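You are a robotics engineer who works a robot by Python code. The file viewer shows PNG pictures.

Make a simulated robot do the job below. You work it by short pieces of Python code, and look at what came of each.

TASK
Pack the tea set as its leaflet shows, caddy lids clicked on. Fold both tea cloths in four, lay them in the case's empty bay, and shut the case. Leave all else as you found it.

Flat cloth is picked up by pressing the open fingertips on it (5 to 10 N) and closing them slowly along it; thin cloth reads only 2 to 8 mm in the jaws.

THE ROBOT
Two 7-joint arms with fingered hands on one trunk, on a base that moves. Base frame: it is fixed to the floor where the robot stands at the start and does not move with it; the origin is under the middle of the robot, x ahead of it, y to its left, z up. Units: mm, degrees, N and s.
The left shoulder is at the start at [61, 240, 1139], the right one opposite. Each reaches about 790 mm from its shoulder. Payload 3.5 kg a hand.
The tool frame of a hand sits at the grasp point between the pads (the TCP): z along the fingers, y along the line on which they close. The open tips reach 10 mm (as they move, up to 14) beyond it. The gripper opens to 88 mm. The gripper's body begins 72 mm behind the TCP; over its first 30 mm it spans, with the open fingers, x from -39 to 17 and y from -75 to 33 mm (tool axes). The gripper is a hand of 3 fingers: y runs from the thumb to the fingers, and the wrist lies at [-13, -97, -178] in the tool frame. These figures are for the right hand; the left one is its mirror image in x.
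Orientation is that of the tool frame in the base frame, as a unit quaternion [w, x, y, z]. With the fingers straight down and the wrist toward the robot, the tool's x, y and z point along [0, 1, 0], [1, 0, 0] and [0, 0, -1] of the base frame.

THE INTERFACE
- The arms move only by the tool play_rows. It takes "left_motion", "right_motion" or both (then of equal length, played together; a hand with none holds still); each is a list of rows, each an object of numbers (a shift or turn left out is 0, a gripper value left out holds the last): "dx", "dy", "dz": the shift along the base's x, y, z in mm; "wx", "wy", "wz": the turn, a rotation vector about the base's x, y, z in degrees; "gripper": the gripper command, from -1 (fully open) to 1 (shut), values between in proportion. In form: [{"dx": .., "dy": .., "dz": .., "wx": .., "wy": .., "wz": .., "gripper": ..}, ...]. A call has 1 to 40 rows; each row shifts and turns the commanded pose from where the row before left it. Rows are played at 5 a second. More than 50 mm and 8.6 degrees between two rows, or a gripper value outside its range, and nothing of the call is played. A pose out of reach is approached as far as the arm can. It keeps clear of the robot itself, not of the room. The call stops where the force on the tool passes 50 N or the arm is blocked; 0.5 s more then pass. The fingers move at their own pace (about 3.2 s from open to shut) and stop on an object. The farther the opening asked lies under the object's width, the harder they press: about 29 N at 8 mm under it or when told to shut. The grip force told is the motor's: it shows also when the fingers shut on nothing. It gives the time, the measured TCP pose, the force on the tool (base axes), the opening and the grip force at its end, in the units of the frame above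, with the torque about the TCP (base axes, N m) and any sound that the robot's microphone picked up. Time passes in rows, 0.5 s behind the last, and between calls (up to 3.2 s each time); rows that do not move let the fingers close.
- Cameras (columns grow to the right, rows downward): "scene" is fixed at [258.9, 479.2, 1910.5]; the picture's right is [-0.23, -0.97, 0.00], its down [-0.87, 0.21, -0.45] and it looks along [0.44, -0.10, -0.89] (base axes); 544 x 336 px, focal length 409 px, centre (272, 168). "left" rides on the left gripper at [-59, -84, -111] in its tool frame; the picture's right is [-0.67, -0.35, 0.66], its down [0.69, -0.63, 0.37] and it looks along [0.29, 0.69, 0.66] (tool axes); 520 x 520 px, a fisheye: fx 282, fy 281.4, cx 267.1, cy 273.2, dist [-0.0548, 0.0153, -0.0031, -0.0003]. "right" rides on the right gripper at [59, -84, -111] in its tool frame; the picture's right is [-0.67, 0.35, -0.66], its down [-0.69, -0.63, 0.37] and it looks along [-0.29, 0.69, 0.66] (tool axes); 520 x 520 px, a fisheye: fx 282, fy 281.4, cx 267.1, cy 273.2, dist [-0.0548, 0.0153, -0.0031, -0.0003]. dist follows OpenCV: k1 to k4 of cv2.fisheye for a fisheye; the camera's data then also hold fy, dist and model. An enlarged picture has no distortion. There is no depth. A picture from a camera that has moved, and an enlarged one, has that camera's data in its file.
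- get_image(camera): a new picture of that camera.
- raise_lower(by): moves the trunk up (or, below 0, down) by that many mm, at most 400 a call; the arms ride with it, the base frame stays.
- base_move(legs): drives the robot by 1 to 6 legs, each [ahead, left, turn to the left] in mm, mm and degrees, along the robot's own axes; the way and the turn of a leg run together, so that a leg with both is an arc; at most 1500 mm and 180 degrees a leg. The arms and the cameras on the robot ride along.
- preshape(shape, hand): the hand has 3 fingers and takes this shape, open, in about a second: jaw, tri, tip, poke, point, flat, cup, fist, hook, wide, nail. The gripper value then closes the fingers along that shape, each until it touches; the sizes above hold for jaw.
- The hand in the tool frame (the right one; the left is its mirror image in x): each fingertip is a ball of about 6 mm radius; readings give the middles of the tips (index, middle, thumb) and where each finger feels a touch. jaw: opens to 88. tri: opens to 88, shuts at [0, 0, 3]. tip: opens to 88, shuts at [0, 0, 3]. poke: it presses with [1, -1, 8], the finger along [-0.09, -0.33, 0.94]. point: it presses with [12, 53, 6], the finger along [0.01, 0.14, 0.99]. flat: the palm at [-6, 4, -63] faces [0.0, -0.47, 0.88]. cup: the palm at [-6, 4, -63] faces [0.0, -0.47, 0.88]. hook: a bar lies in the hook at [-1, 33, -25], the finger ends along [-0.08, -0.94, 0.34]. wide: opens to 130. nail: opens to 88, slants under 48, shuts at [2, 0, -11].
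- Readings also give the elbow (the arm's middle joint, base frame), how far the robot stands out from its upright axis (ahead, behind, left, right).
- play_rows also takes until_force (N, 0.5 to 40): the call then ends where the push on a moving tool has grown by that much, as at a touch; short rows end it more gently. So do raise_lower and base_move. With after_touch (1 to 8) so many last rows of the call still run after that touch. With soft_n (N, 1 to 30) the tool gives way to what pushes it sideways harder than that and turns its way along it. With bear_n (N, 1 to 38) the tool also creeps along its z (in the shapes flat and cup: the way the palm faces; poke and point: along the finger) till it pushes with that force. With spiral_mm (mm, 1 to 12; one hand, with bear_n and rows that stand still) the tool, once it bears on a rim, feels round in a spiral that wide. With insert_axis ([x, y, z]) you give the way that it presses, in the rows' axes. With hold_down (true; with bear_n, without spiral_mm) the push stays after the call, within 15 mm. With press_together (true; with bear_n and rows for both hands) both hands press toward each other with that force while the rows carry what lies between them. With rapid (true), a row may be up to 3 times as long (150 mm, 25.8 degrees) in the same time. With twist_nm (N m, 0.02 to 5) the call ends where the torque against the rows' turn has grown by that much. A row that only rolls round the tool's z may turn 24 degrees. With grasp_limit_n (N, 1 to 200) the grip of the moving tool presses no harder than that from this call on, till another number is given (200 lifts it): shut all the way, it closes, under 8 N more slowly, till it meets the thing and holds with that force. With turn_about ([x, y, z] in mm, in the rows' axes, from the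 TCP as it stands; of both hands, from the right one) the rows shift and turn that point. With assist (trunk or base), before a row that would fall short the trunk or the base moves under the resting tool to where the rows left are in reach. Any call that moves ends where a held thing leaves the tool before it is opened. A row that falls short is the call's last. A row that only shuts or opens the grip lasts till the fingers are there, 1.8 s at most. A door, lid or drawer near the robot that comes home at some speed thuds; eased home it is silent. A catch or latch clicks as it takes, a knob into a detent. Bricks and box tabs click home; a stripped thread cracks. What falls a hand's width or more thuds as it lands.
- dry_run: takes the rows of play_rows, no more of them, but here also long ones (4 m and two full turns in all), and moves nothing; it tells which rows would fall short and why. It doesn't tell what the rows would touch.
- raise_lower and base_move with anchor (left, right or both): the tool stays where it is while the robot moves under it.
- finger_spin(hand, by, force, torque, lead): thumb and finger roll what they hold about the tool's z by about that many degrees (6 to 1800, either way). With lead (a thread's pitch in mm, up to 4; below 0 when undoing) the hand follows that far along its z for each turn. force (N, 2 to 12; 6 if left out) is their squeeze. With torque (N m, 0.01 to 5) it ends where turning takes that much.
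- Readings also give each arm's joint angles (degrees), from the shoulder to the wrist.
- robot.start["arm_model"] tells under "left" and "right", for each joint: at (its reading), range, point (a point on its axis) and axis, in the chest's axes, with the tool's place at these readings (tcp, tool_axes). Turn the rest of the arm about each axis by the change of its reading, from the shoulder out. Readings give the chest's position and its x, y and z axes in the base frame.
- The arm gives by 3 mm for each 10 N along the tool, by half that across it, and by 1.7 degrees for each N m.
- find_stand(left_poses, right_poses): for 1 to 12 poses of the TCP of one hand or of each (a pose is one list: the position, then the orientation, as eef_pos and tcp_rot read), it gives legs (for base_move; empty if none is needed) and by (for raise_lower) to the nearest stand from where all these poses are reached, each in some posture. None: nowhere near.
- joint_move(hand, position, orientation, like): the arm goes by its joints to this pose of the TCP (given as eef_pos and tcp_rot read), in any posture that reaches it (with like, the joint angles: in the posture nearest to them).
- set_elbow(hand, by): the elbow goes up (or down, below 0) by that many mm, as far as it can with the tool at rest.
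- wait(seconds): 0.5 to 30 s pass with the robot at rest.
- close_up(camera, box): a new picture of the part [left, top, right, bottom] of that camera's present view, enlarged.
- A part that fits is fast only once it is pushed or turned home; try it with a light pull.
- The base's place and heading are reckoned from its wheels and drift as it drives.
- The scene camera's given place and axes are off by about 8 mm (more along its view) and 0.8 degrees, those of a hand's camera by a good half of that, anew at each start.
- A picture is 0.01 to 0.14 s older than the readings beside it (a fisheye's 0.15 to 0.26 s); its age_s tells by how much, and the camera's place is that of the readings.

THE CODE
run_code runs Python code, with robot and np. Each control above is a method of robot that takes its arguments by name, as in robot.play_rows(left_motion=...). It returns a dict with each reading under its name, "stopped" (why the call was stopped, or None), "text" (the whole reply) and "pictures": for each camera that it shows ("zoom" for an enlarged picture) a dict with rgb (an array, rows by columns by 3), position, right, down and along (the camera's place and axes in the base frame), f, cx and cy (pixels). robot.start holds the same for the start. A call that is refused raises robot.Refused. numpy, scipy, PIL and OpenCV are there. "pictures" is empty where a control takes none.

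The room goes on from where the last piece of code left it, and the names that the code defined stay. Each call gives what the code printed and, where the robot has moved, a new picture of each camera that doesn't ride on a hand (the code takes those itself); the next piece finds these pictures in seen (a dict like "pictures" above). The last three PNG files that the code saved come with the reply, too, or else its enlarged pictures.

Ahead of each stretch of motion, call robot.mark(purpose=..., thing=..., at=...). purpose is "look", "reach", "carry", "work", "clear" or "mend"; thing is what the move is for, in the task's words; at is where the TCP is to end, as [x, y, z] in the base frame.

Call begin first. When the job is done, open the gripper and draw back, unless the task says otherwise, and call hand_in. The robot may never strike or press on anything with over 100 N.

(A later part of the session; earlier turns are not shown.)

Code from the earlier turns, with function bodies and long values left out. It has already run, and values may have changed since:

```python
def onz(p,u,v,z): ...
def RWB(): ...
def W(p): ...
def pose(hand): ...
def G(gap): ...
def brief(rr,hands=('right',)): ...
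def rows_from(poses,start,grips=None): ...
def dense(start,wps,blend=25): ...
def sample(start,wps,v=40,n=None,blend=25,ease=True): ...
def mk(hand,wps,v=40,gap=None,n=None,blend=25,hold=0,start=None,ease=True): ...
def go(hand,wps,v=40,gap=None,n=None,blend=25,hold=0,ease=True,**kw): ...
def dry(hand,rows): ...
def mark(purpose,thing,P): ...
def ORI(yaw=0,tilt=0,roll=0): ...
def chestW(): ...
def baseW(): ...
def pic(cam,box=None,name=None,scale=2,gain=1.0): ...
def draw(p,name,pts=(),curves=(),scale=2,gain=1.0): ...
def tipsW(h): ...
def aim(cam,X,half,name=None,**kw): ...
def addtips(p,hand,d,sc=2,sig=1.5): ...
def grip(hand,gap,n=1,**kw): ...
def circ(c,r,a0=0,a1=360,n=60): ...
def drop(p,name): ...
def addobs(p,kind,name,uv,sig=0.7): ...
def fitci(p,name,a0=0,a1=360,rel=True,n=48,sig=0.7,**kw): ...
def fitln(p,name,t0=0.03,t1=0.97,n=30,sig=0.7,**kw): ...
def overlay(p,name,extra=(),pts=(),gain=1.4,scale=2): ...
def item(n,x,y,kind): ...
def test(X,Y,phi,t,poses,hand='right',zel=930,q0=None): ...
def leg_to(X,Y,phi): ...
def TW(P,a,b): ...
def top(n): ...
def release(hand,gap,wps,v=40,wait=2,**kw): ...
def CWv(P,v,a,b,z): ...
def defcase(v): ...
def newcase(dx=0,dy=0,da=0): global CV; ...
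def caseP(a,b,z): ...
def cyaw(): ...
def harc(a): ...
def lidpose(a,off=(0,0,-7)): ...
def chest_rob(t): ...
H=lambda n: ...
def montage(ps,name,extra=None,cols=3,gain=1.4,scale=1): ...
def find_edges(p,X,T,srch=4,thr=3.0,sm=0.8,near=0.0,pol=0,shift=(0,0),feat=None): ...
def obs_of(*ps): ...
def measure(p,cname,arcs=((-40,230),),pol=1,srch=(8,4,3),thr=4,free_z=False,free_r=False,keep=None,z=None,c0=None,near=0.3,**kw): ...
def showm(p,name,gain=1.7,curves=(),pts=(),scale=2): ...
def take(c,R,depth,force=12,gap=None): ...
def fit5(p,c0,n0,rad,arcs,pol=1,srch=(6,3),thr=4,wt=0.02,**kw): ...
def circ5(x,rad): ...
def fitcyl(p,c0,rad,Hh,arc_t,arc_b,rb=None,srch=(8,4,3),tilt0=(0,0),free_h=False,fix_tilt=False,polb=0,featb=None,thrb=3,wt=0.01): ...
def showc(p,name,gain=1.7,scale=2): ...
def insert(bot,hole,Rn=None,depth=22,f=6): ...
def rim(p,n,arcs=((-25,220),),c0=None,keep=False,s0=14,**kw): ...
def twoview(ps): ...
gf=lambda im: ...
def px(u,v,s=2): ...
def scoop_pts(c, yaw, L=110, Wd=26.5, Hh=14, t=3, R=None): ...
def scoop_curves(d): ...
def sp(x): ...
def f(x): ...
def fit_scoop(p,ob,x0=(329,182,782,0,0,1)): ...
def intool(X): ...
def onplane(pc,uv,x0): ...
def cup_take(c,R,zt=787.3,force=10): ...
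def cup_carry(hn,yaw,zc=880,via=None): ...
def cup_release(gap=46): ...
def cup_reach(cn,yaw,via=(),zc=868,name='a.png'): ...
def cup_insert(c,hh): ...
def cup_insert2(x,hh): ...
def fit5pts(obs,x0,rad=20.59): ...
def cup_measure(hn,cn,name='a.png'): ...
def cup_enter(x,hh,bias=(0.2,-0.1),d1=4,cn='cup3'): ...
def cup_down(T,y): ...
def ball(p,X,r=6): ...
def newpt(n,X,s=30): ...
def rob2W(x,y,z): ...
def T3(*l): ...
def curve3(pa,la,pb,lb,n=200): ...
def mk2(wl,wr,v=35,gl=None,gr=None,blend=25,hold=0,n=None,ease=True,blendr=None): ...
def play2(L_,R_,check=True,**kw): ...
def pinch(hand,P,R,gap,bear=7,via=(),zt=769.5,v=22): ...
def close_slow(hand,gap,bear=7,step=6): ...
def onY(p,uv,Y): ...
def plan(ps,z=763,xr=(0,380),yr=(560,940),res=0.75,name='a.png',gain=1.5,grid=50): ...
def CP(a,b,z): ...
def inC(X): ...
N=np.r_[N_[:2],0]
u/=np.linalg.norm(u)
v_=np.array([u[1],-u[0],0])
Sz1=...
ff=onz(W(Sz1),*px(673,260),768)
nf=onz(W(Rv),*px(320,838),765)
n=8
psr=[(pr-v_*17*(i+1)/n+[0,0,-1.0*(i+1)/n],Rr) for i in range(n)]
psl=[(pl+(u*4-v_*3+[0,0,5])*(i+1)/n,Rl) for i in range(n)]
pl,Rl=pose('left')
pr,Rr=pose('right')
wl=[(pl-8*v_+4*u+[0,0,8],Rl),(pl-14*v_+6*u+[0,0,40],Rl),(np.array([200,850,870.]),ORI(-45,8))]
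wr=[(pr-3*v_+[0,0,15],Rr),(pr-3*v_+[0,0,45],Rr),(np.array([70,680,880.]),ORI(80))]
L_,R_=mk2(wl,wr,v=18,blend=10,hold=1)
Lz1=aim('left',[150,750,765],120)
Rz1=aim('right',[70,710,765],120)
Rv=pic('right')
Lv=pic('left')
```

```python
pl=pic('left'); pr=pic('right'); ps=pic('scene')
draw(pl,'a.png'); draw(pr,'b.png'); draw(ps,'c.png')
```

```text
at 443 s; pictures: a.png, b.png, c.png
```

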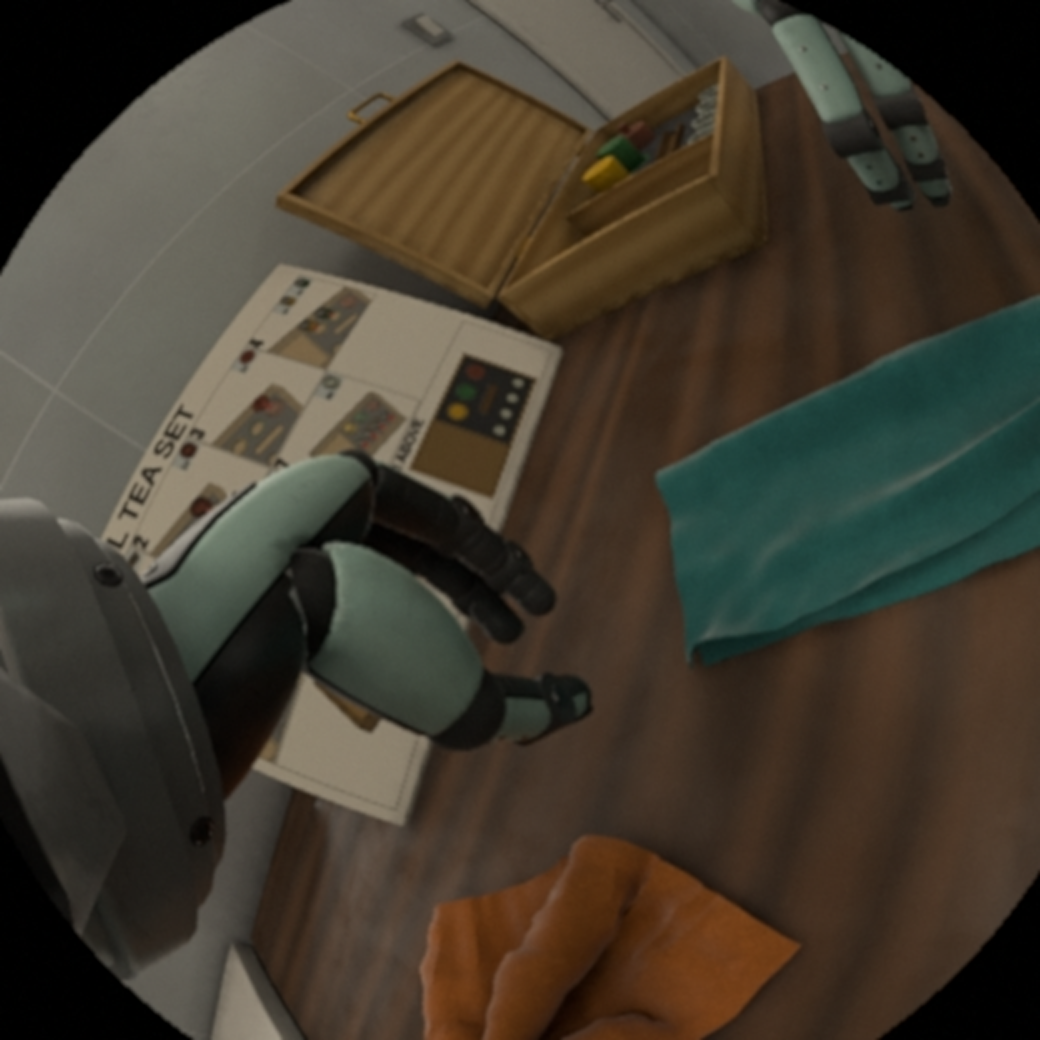

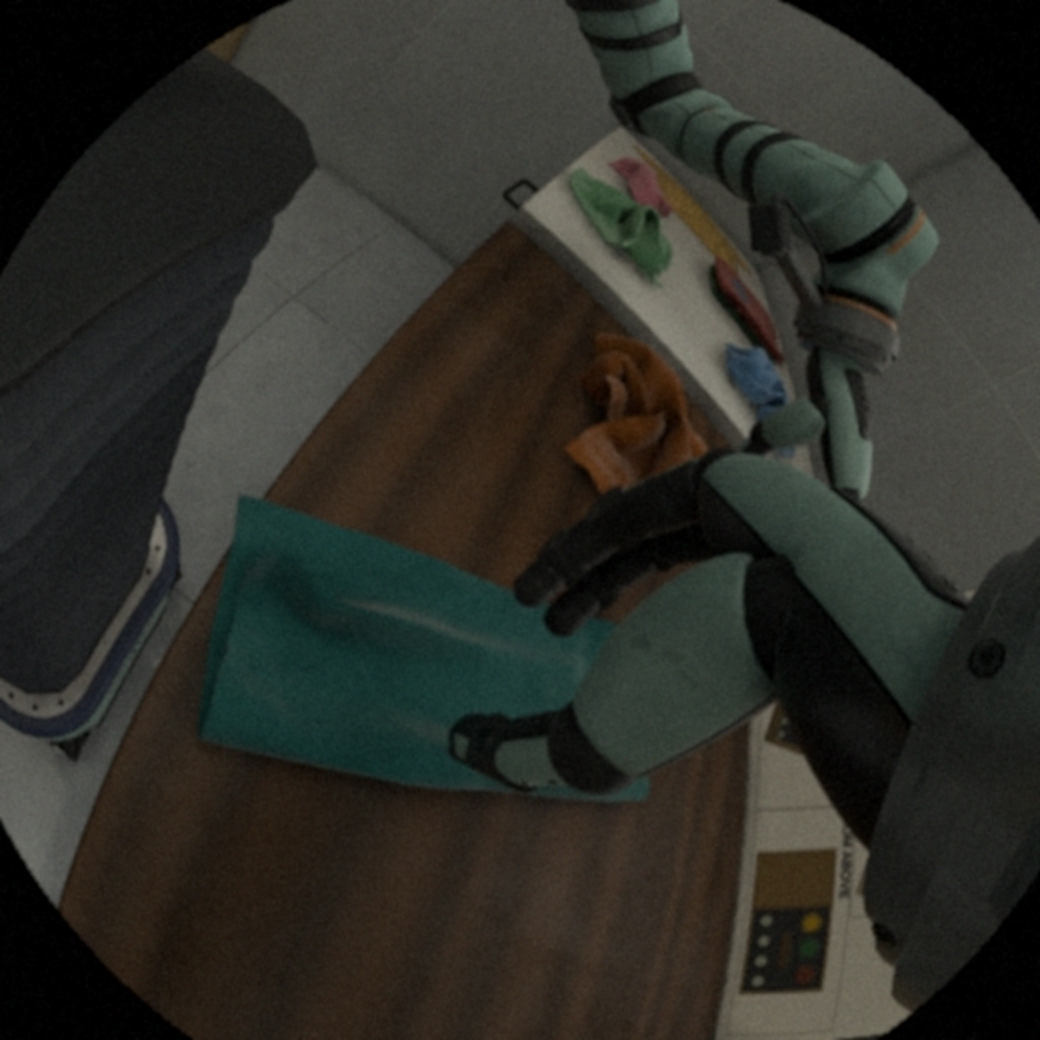

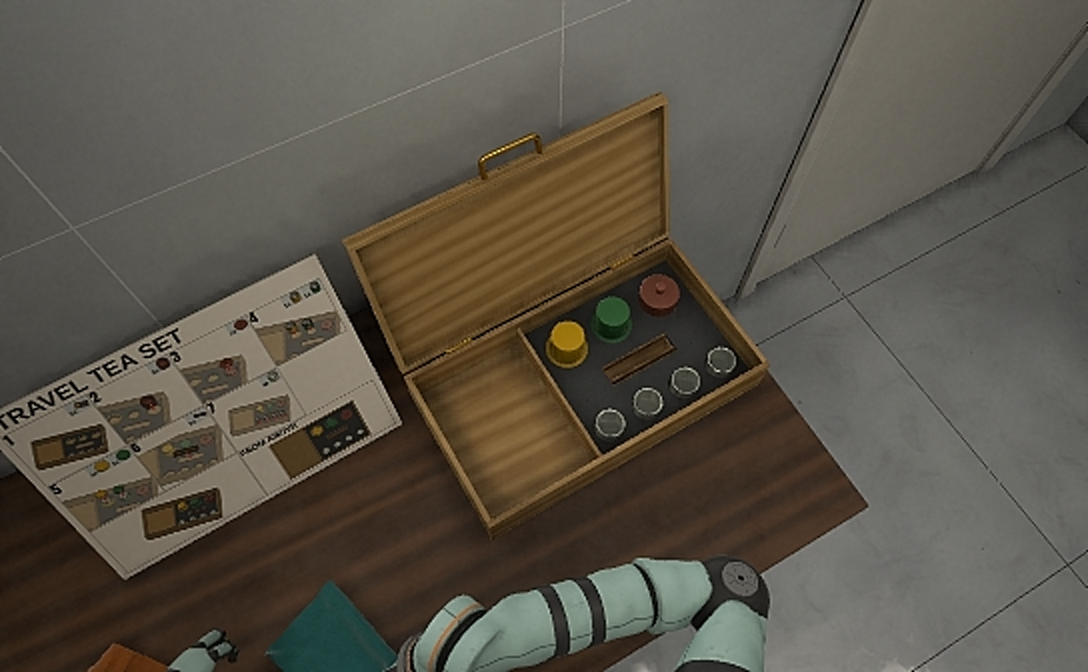

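```python
plan([pl,pr],z=764,xr=(-60,320),yr=(590,870),res=0.6,name='a.png',gain=1.7)
zr=aim('right',CP(50,60,765),95,'b.png',gain=1.8)
zl=aim('left',CP(190,60,765),90,'c.png',gain=1.6)
print(N,u,v_)
```

```text
[-20.07272995 734.12342107   0.        ] [0.93646201 0.35076902 0.        ] [ 0.35076902 -0.93646201  0.        ]
at 443 s; pictures: a.png, b.png, c.png
```

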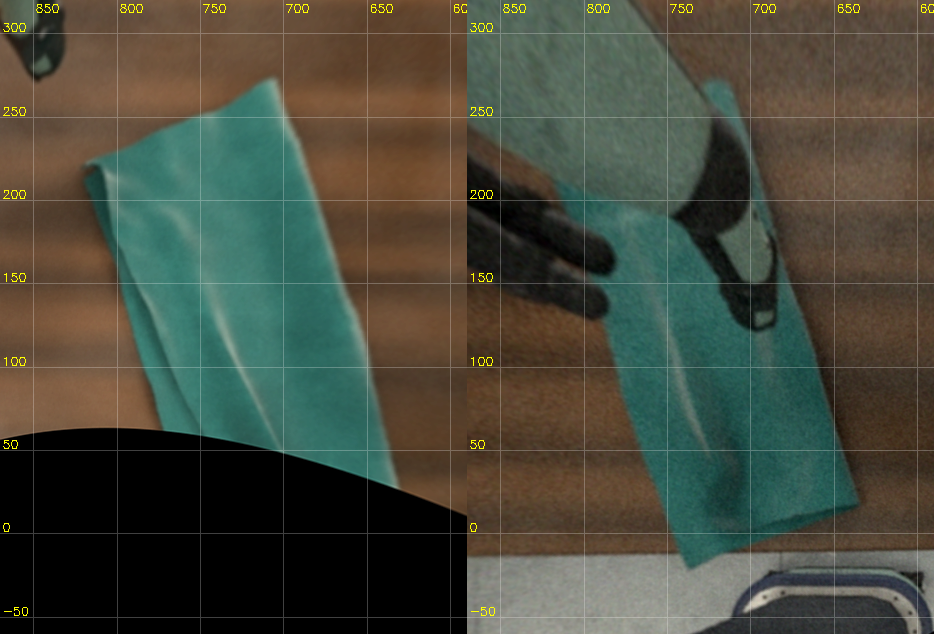

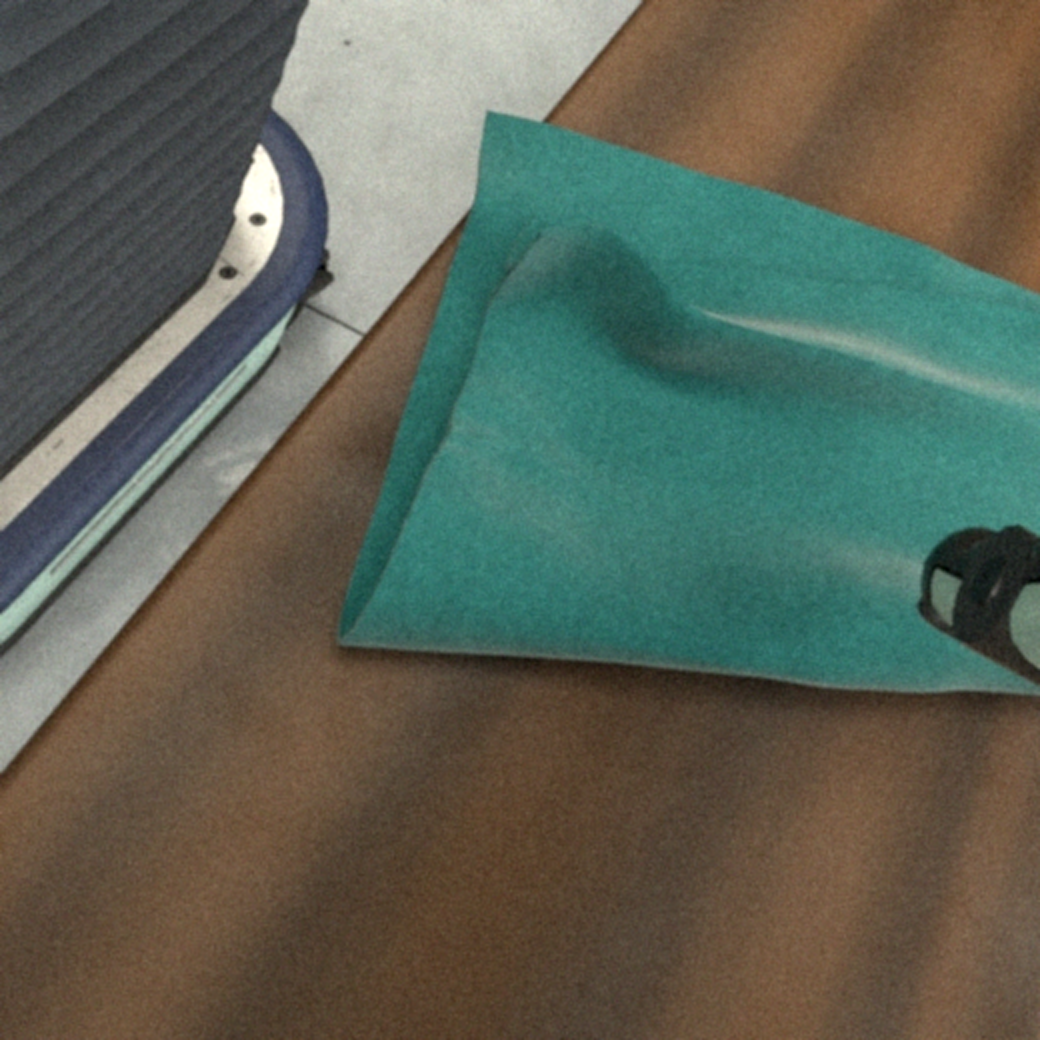

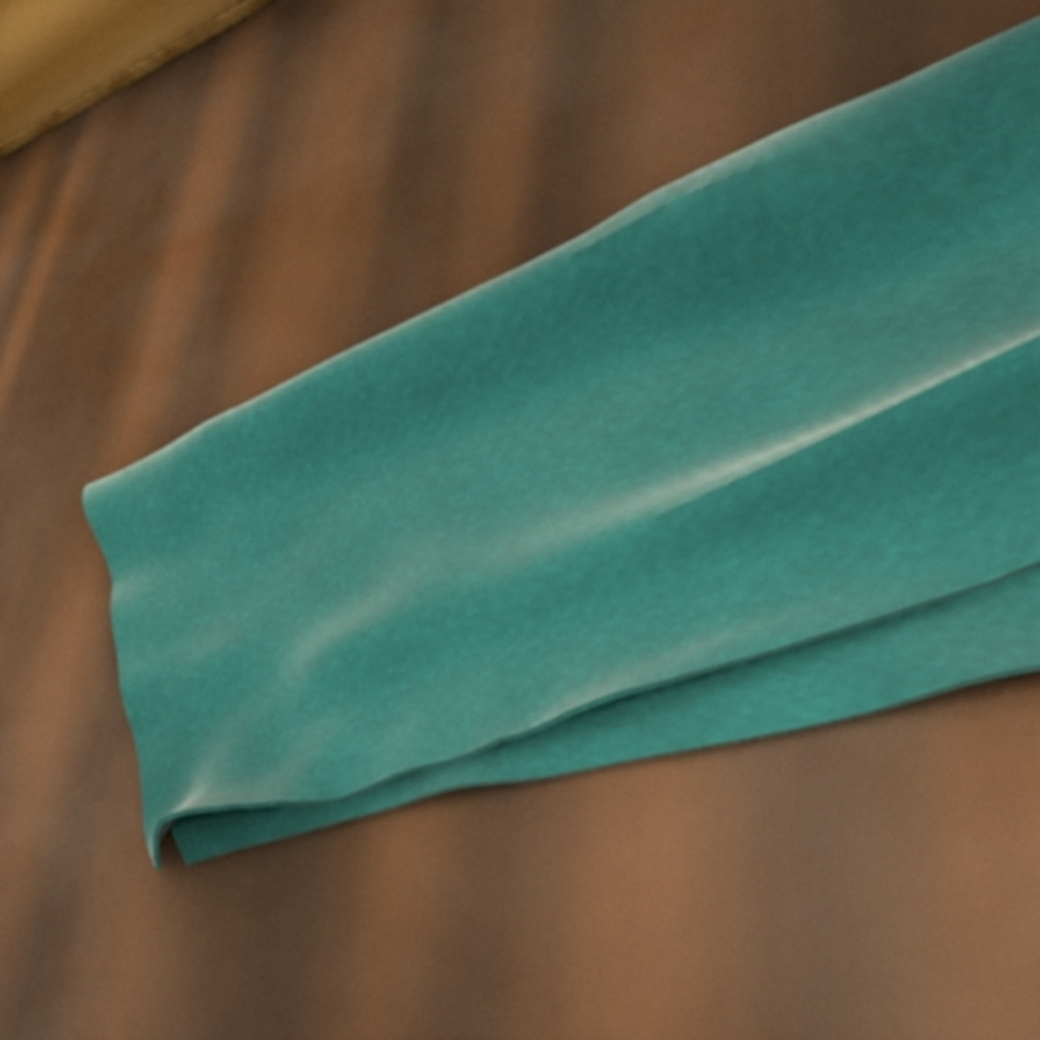

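```python
yawS=float(np.degrees(np.arctan2(u[1],u[0])))
Pm=CP(128.5,64,0); Rm=ORI(yawS,3)
print(Pm,yawS)
b=baseW()
test(b[0],b[1],b[2],-45,[('pinch',Pm+[0,0,771],Rm),('lift',Pm+[0,0,965],Rm),('overbay',np.array([410,410,965]),ORI(1,20)),('low',np.array([410,410,880]),ORI(1,25)),('end',np.array([320,410,785]),ORI(1,15))])
rows=mk('right',[(Pm+[0,0,815],Rm),(Pm+[0,0,790],Rm)],v=35,gap=50)
dry('right',rows)
mark('reach','teal tea cloth',Pm+[0,0,772])
r=brief(robot.play_rows(right_motion=rows))
pl=pic('left'); zl=aim('left',Pm+[0,0,775],80,'a.png',gain=1.6); zr=aim('right',Pm+[0,0,770],110,'b.png',gain=1.8)
print([t.round(1) for t in tipsW('right')],[inC(t) for t in tipsW('right')])
```

```text
[122.71185549 719.26367143   0.        ] 20.53435896967306
stand -301.987948635868 759.7622343898863 -0.7039227325537243 -45 [-225.  528. 1106.]
   pinch [56, 41, -67, 125, 48, -97, 98] 0.0 [ -4. 385. 930.]
   lift [93, 53, -65, 134, 89, -104, 114] 0.0 [  54.  384. 1122.]
   overbay [64, 61, -33, 78, 66, -60, 44] 0.0 [  -9.  311. 1037.]
   low [52, 54, -28, 78, 48, -47, 42] 0.0 [-29. 320. 973.]
   end [41, 63, -37, 92, 45, -47, 58] 0.0 [-81. 282. 973.]
every row is in reach
right fingertips at the last pose, as now bent (base frame): [[421.0, 678.0, 788.0], [429.0, 667.0, 788.0], [381.0, 646.0, 787.0]]
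t=445.7 stop=None
 right: W[122.7 720.4 789.4] rot[ 0.  -3.  20.4] F[-1.2 -1.5 -0.8] gap 48.6 grip 0.0 elbow [-32. 399. 890.] q[47, 34, -55, 126, 50, -106, 91]
  > right joints allow a turn about the tool's z of: [60.0, -310.0]
[array([150.4, 735.6, 787.7]), array([155.7, 723.1, 787.8]), array([ 93.5, 709.3, 785.4])] [array([160.1,  58.4]), array([160.7,  71.9]), array([97.7, 63.1])]
at 446 s; pictures: scene, a.png, b.png
```

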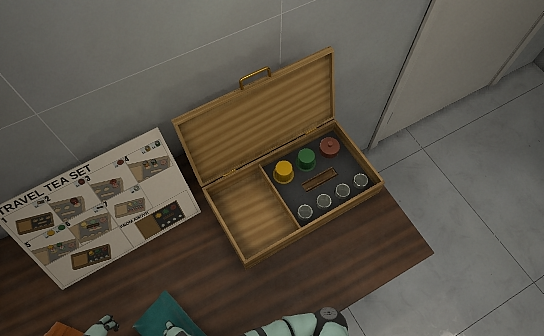

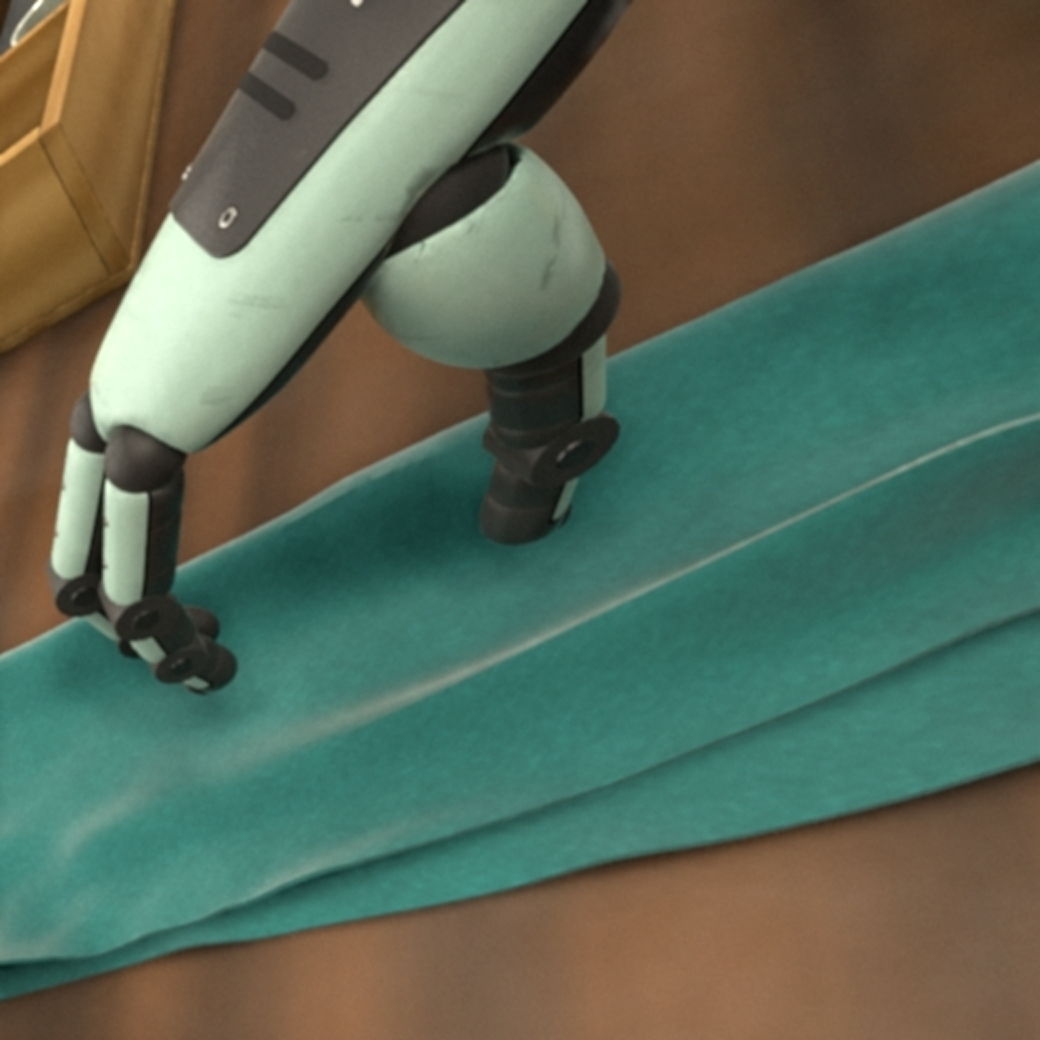

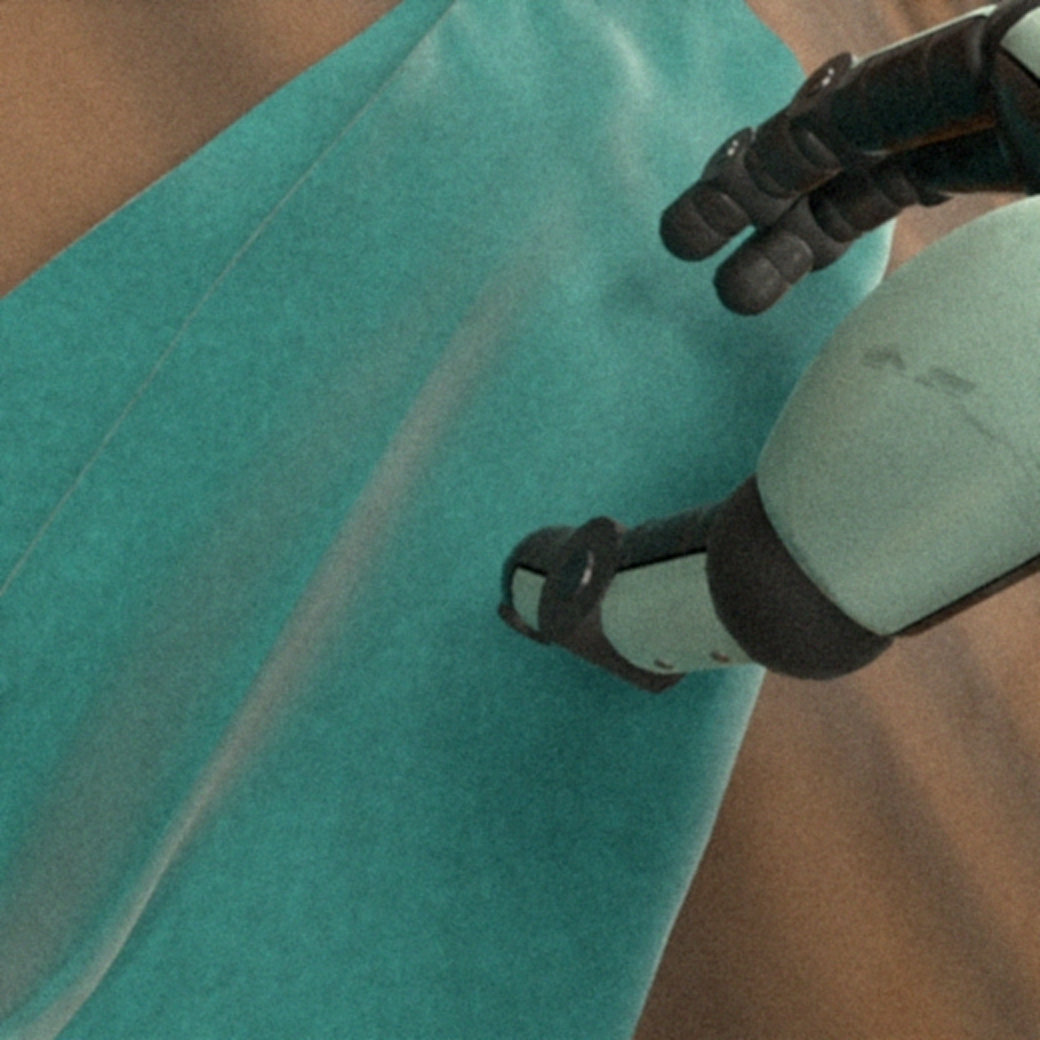

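```python
mark('work','teal tea cloth',Pm+[0,0,771])
r=go('right',[(Pm+[0,0,764],ORI(yawS,2))],v=5,until_force=5,ease=False)
print([t.round(1) for t in tipsW('right')])
r=close_slow('right',50,bear=7)
zl=aim('left',Pm+[0,0,775],110,'a.png',gain=1.6); pr=pic('right',None,'b.png',gain=1.8)
print([t.round(1) for t in tipsW('right')],[inC(t) for t in tipsW('right')])
```

```text
t=447.5 stop=stopped in row 6 (right hand): the force on the tool changed by as much as was asked; the commanded pose now lies on the row's line, as far along as the tool got
 right: W[122.9 719.  771.4] rot[ 0.2 -2.3 20.5] F[-1.1  0.9 -0.1] gap 49.2 grip 0.0 elbow [-39. 397. 886.] q[45, 34, -56, 124, 47, -103, 89]
  > right joints allow a turn about the tool's z of: [60.0, -180.0]
  > stopped in row 6 (right hand): the force on the tool changed by as much as was asked; the commanded pose now lies on the row's line, as far along as the tool got
[array([150.6, 734.2, 769.3]), array([155.8, 721.8, 769.4]), array([ 93.2, 707.3, 767.5])]
t=452.3 stop=None
 right: W[123.3 719.  768.4] rot[ 0.2 -2.6 20.5] F[-0.3 -1.6  8.3] gap 9.8 grip 29.7 elbow [-41. 397. 885.] q[45, 34, -56, 124, 46, -101, 88]
  > left_mean force: [1.12, 1.47, 0.34]
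  > right_mean force: [-0.29, -0.26, 6.6]
  > right joints allow a turn about the tool's z of: [60.0, -180.0]
[array([130.9, 728.6, 766.4]), array([134.3, 714.1, 767.3]), array([120.8, 721.1, 769. ])] [array([139.4,  58.1]), array([137.6,  72.9]), array([127.4,  61.6])]
at 452 s; pictures: scene, a.png, b.png
```

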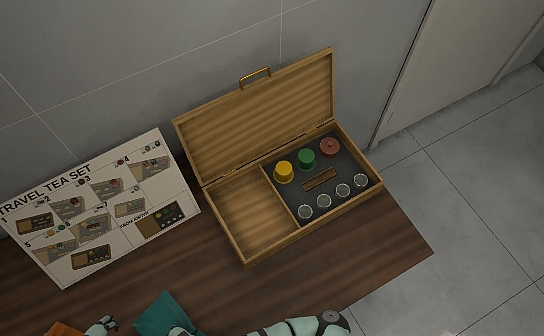

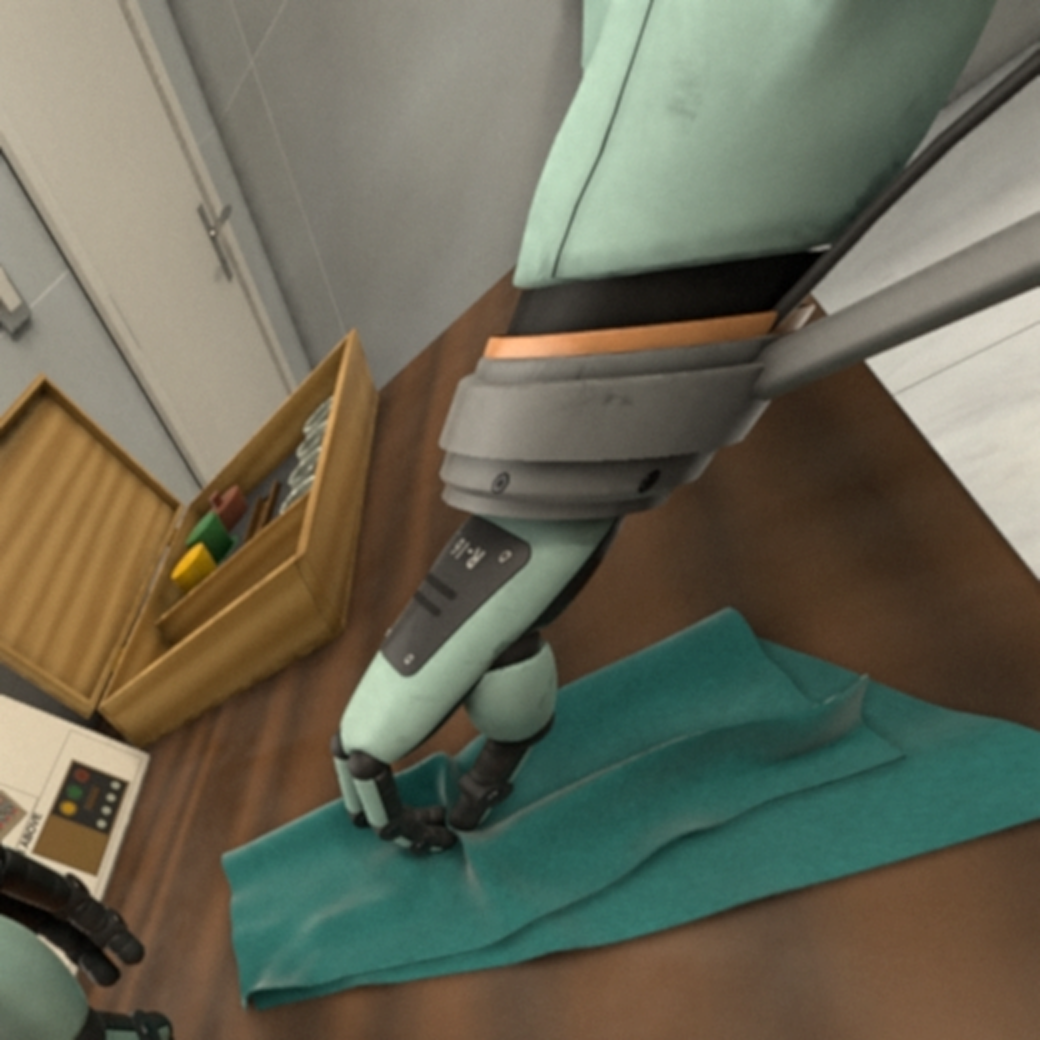

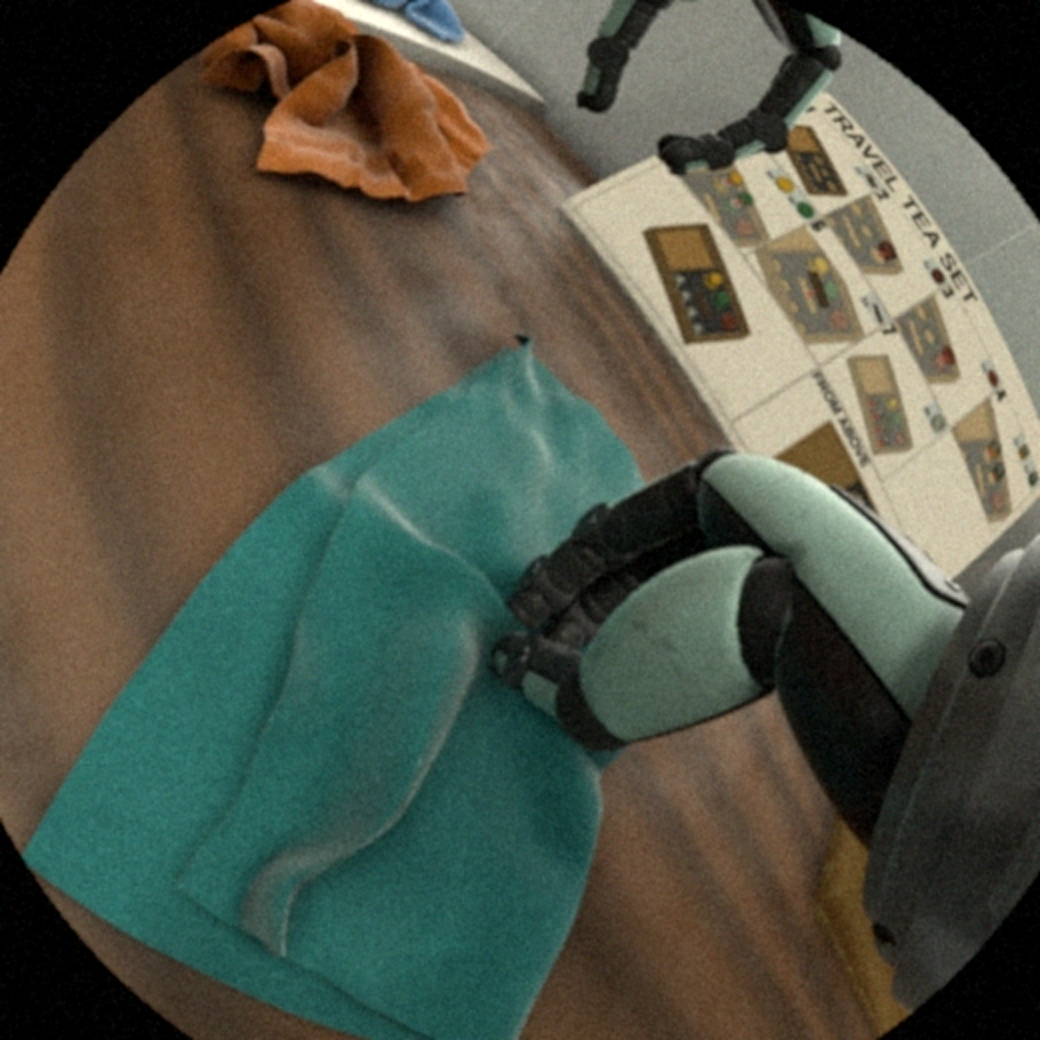

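```python
zl=aim('left',Pm+[0,0,770],40,'a.png',gain=1.9); zr=aim('right',Pm+[0,0,770],55,'b.png',gain=2.0)
pl=pic('left'); pr=pic('right')
plan([pl,pr],z=764,xr=(-60,320),yr=(590,870),res=0.6,name='c.png',gain=1.7)
```

```text
at 452 s; pictures: a.png, b.png, c.png
```

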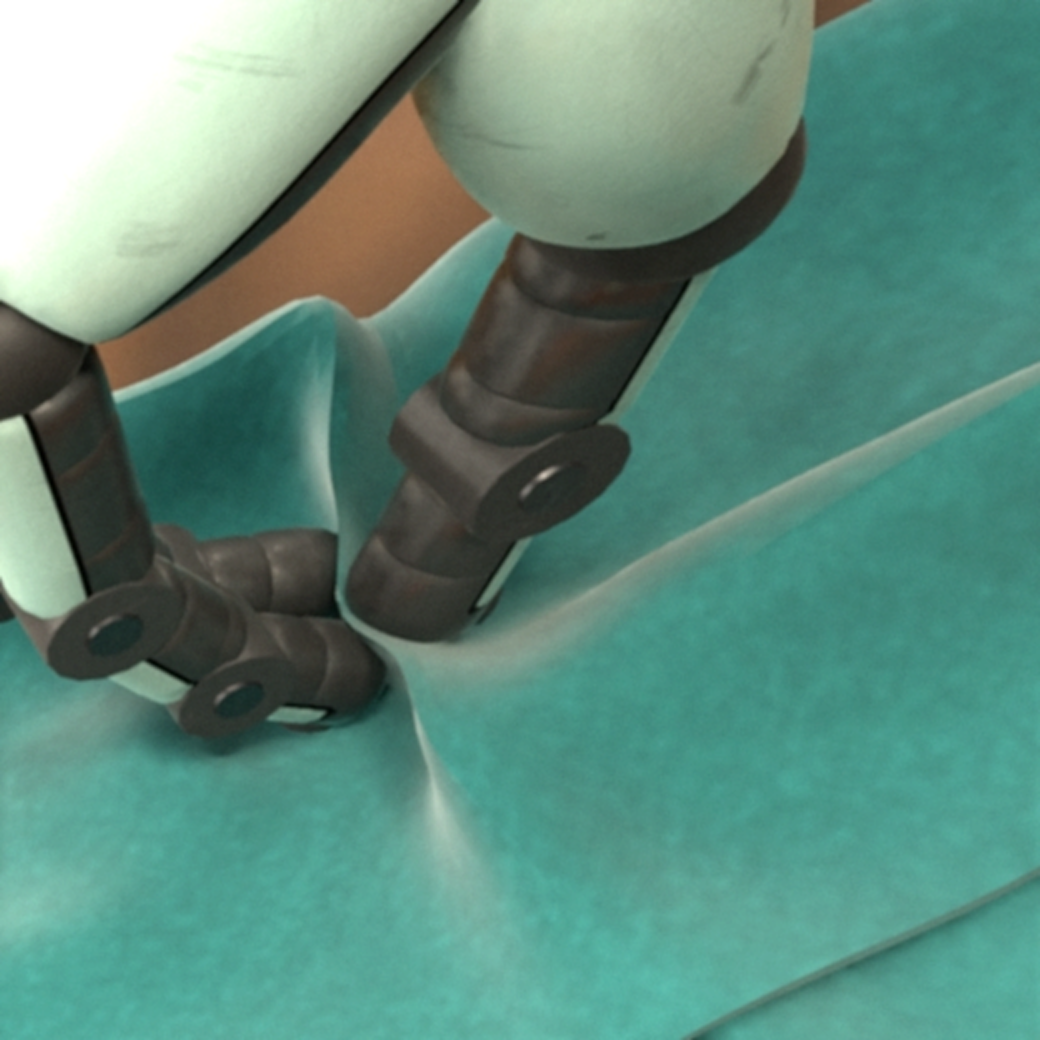

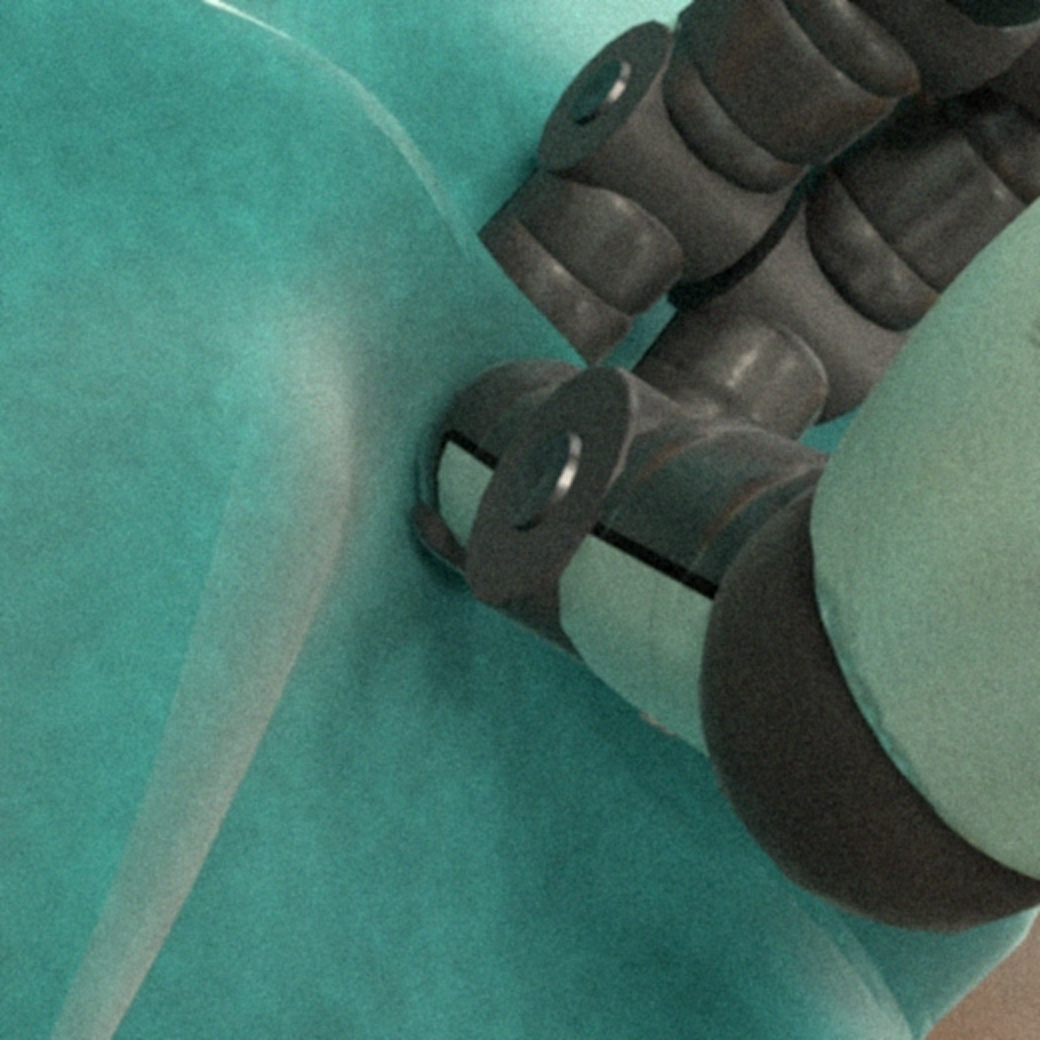

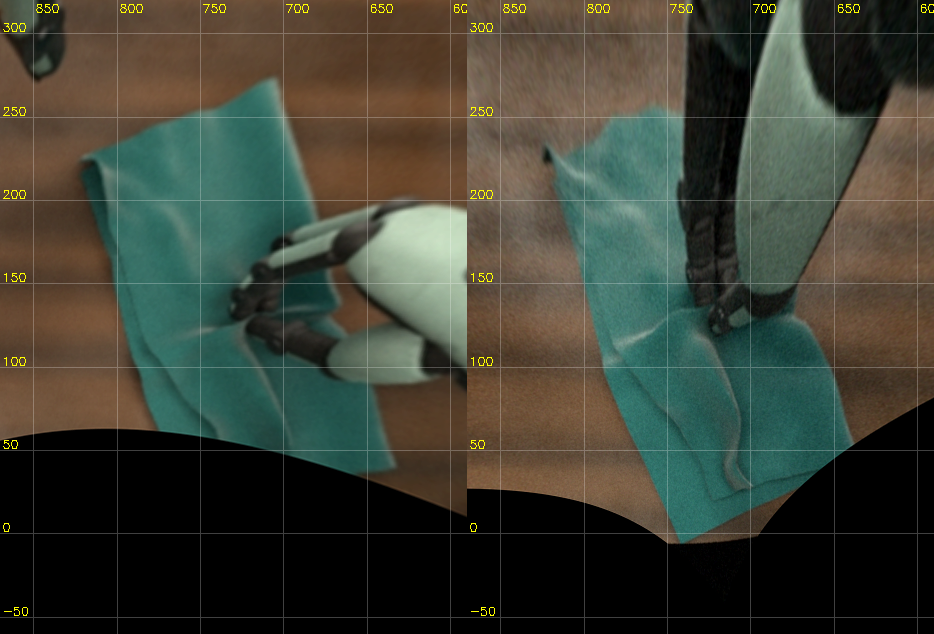

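```python
mark('work','teal tea cloth',Pm+[0,0,830])
r=go('right',[(Pm+[0,0,830],ORI(yawS,2))],v=8)
zl=aim('left',Pm+[0,0,800],90,'a.png',gain=1.7); pr=pic('right',None,'b.png',gain=1.8)
```

```text
t=454.5 stop=None
 right: W[122.3 719.6 826.7] rot[-0.1 -1.9 20.6] F[-0.7 -0.5 -0.4] gap 4.2 grip 28.9 elbow [-18. 408. 899.] q[50, 33, -50, 129, 60, -116, 94]
  > right joints allow a turn about the tool's z of: [50.0, -310.0]
at 454 s; pictures: scene, a.png, b.png
```

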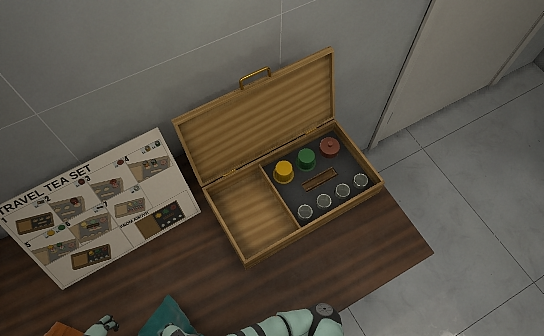

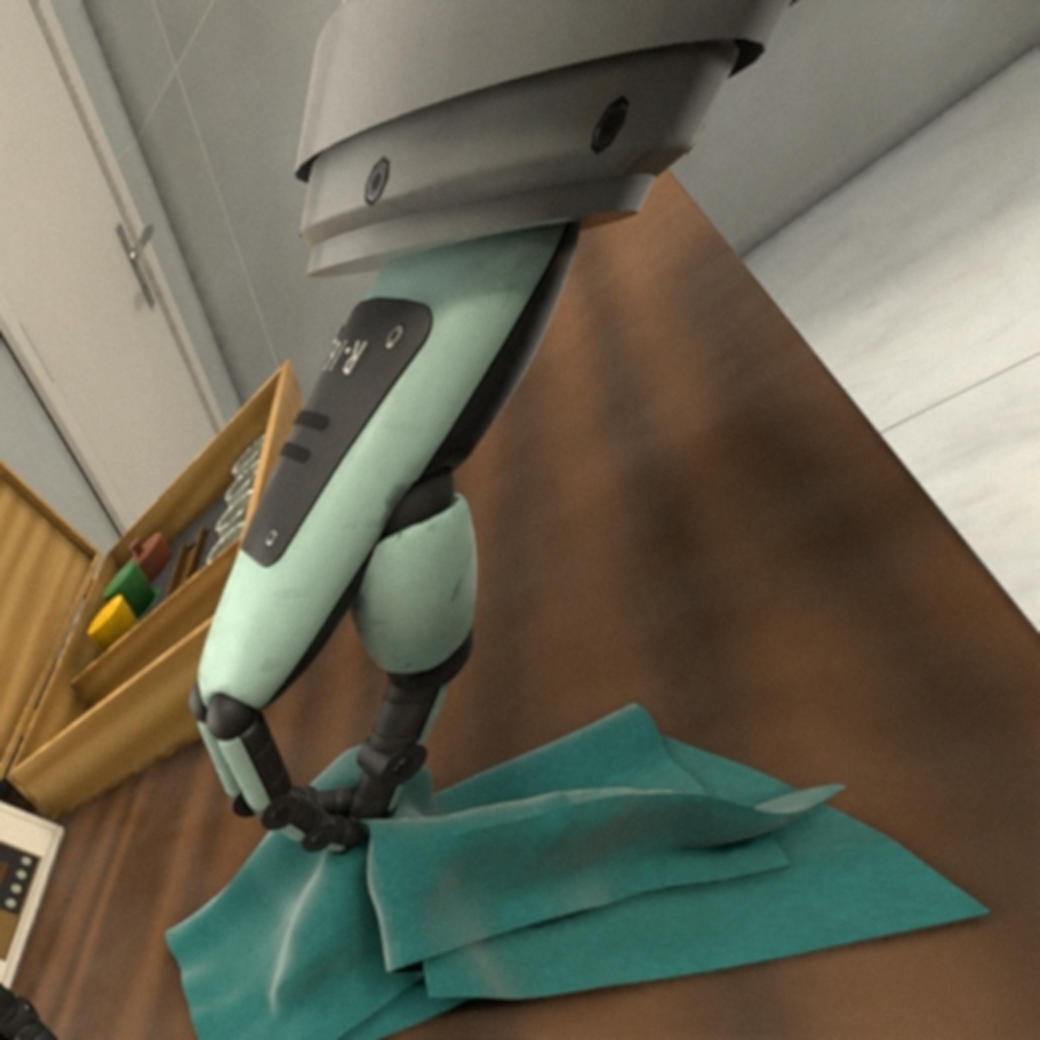

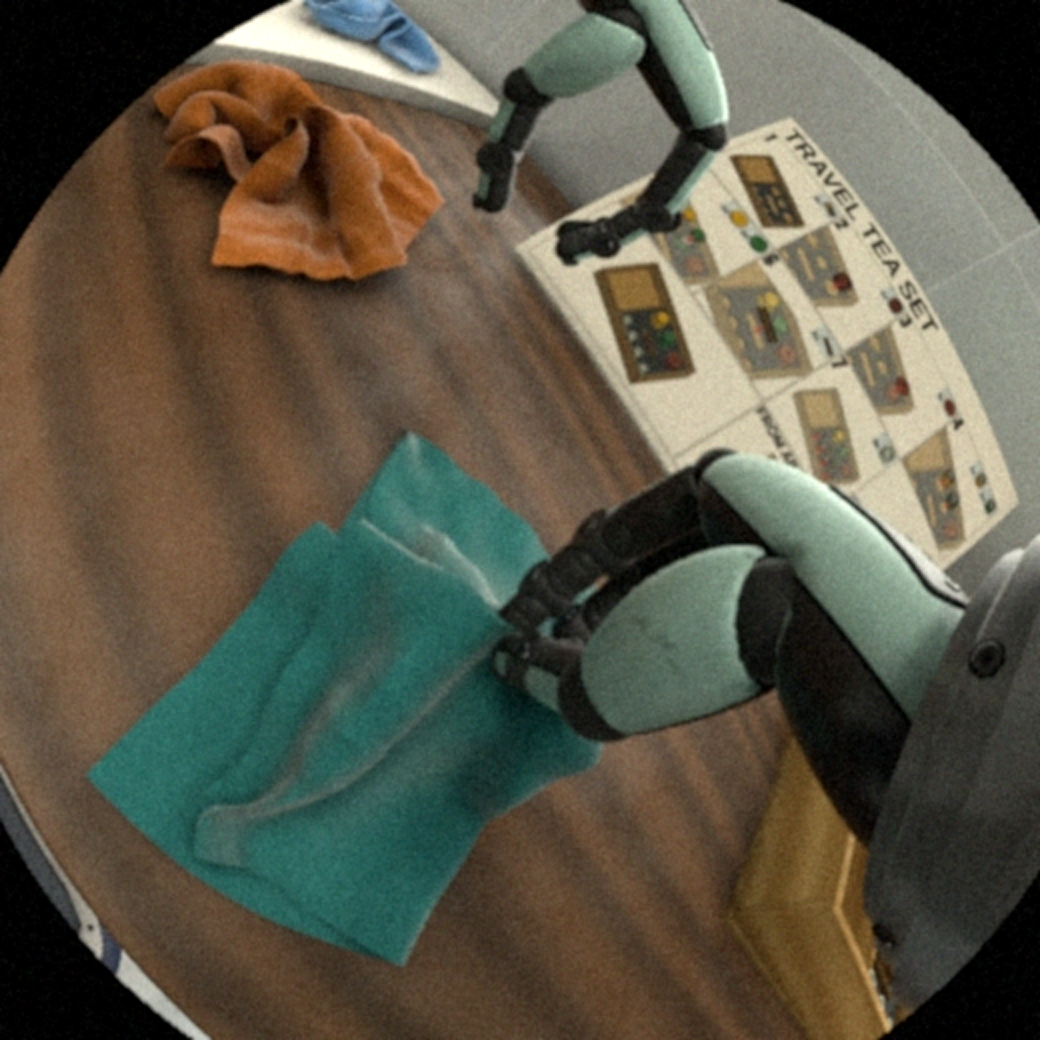

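```python
print('top apex',T3((zl,(387,970)),(pr,(362,520))))
print('low apex',T3((zl,(423,965)),(pr,(322,522))))
print('N',T3((zl,(988,912)),(pr,(89,777))))
print('nf',T3((zl,(637,704)),(pr,(403,965))))
pl=pic('left',None,'a.png',gain=1.6)
z2=aim('left',np.array([115,765,790]),40,'b.png',gain=2.0)
z3=aim('right',np.array([115,765,790]),50,'c.png',gain=2.0)
```

```text
top apex (array([121.3, 776. , 801.5]), [0.9, 0.9])
low apex (array([108.8, 778.6, 804.2]), [3.1, 3.1])
N (array([ 12.7, 751.1, 760.7]), [0.3, 0.3])
nf (array([ 57.2, 650.9, 771.9]), [1.2, 1.2])
at 454 s; pictures: a.png, b.png, c.png
```

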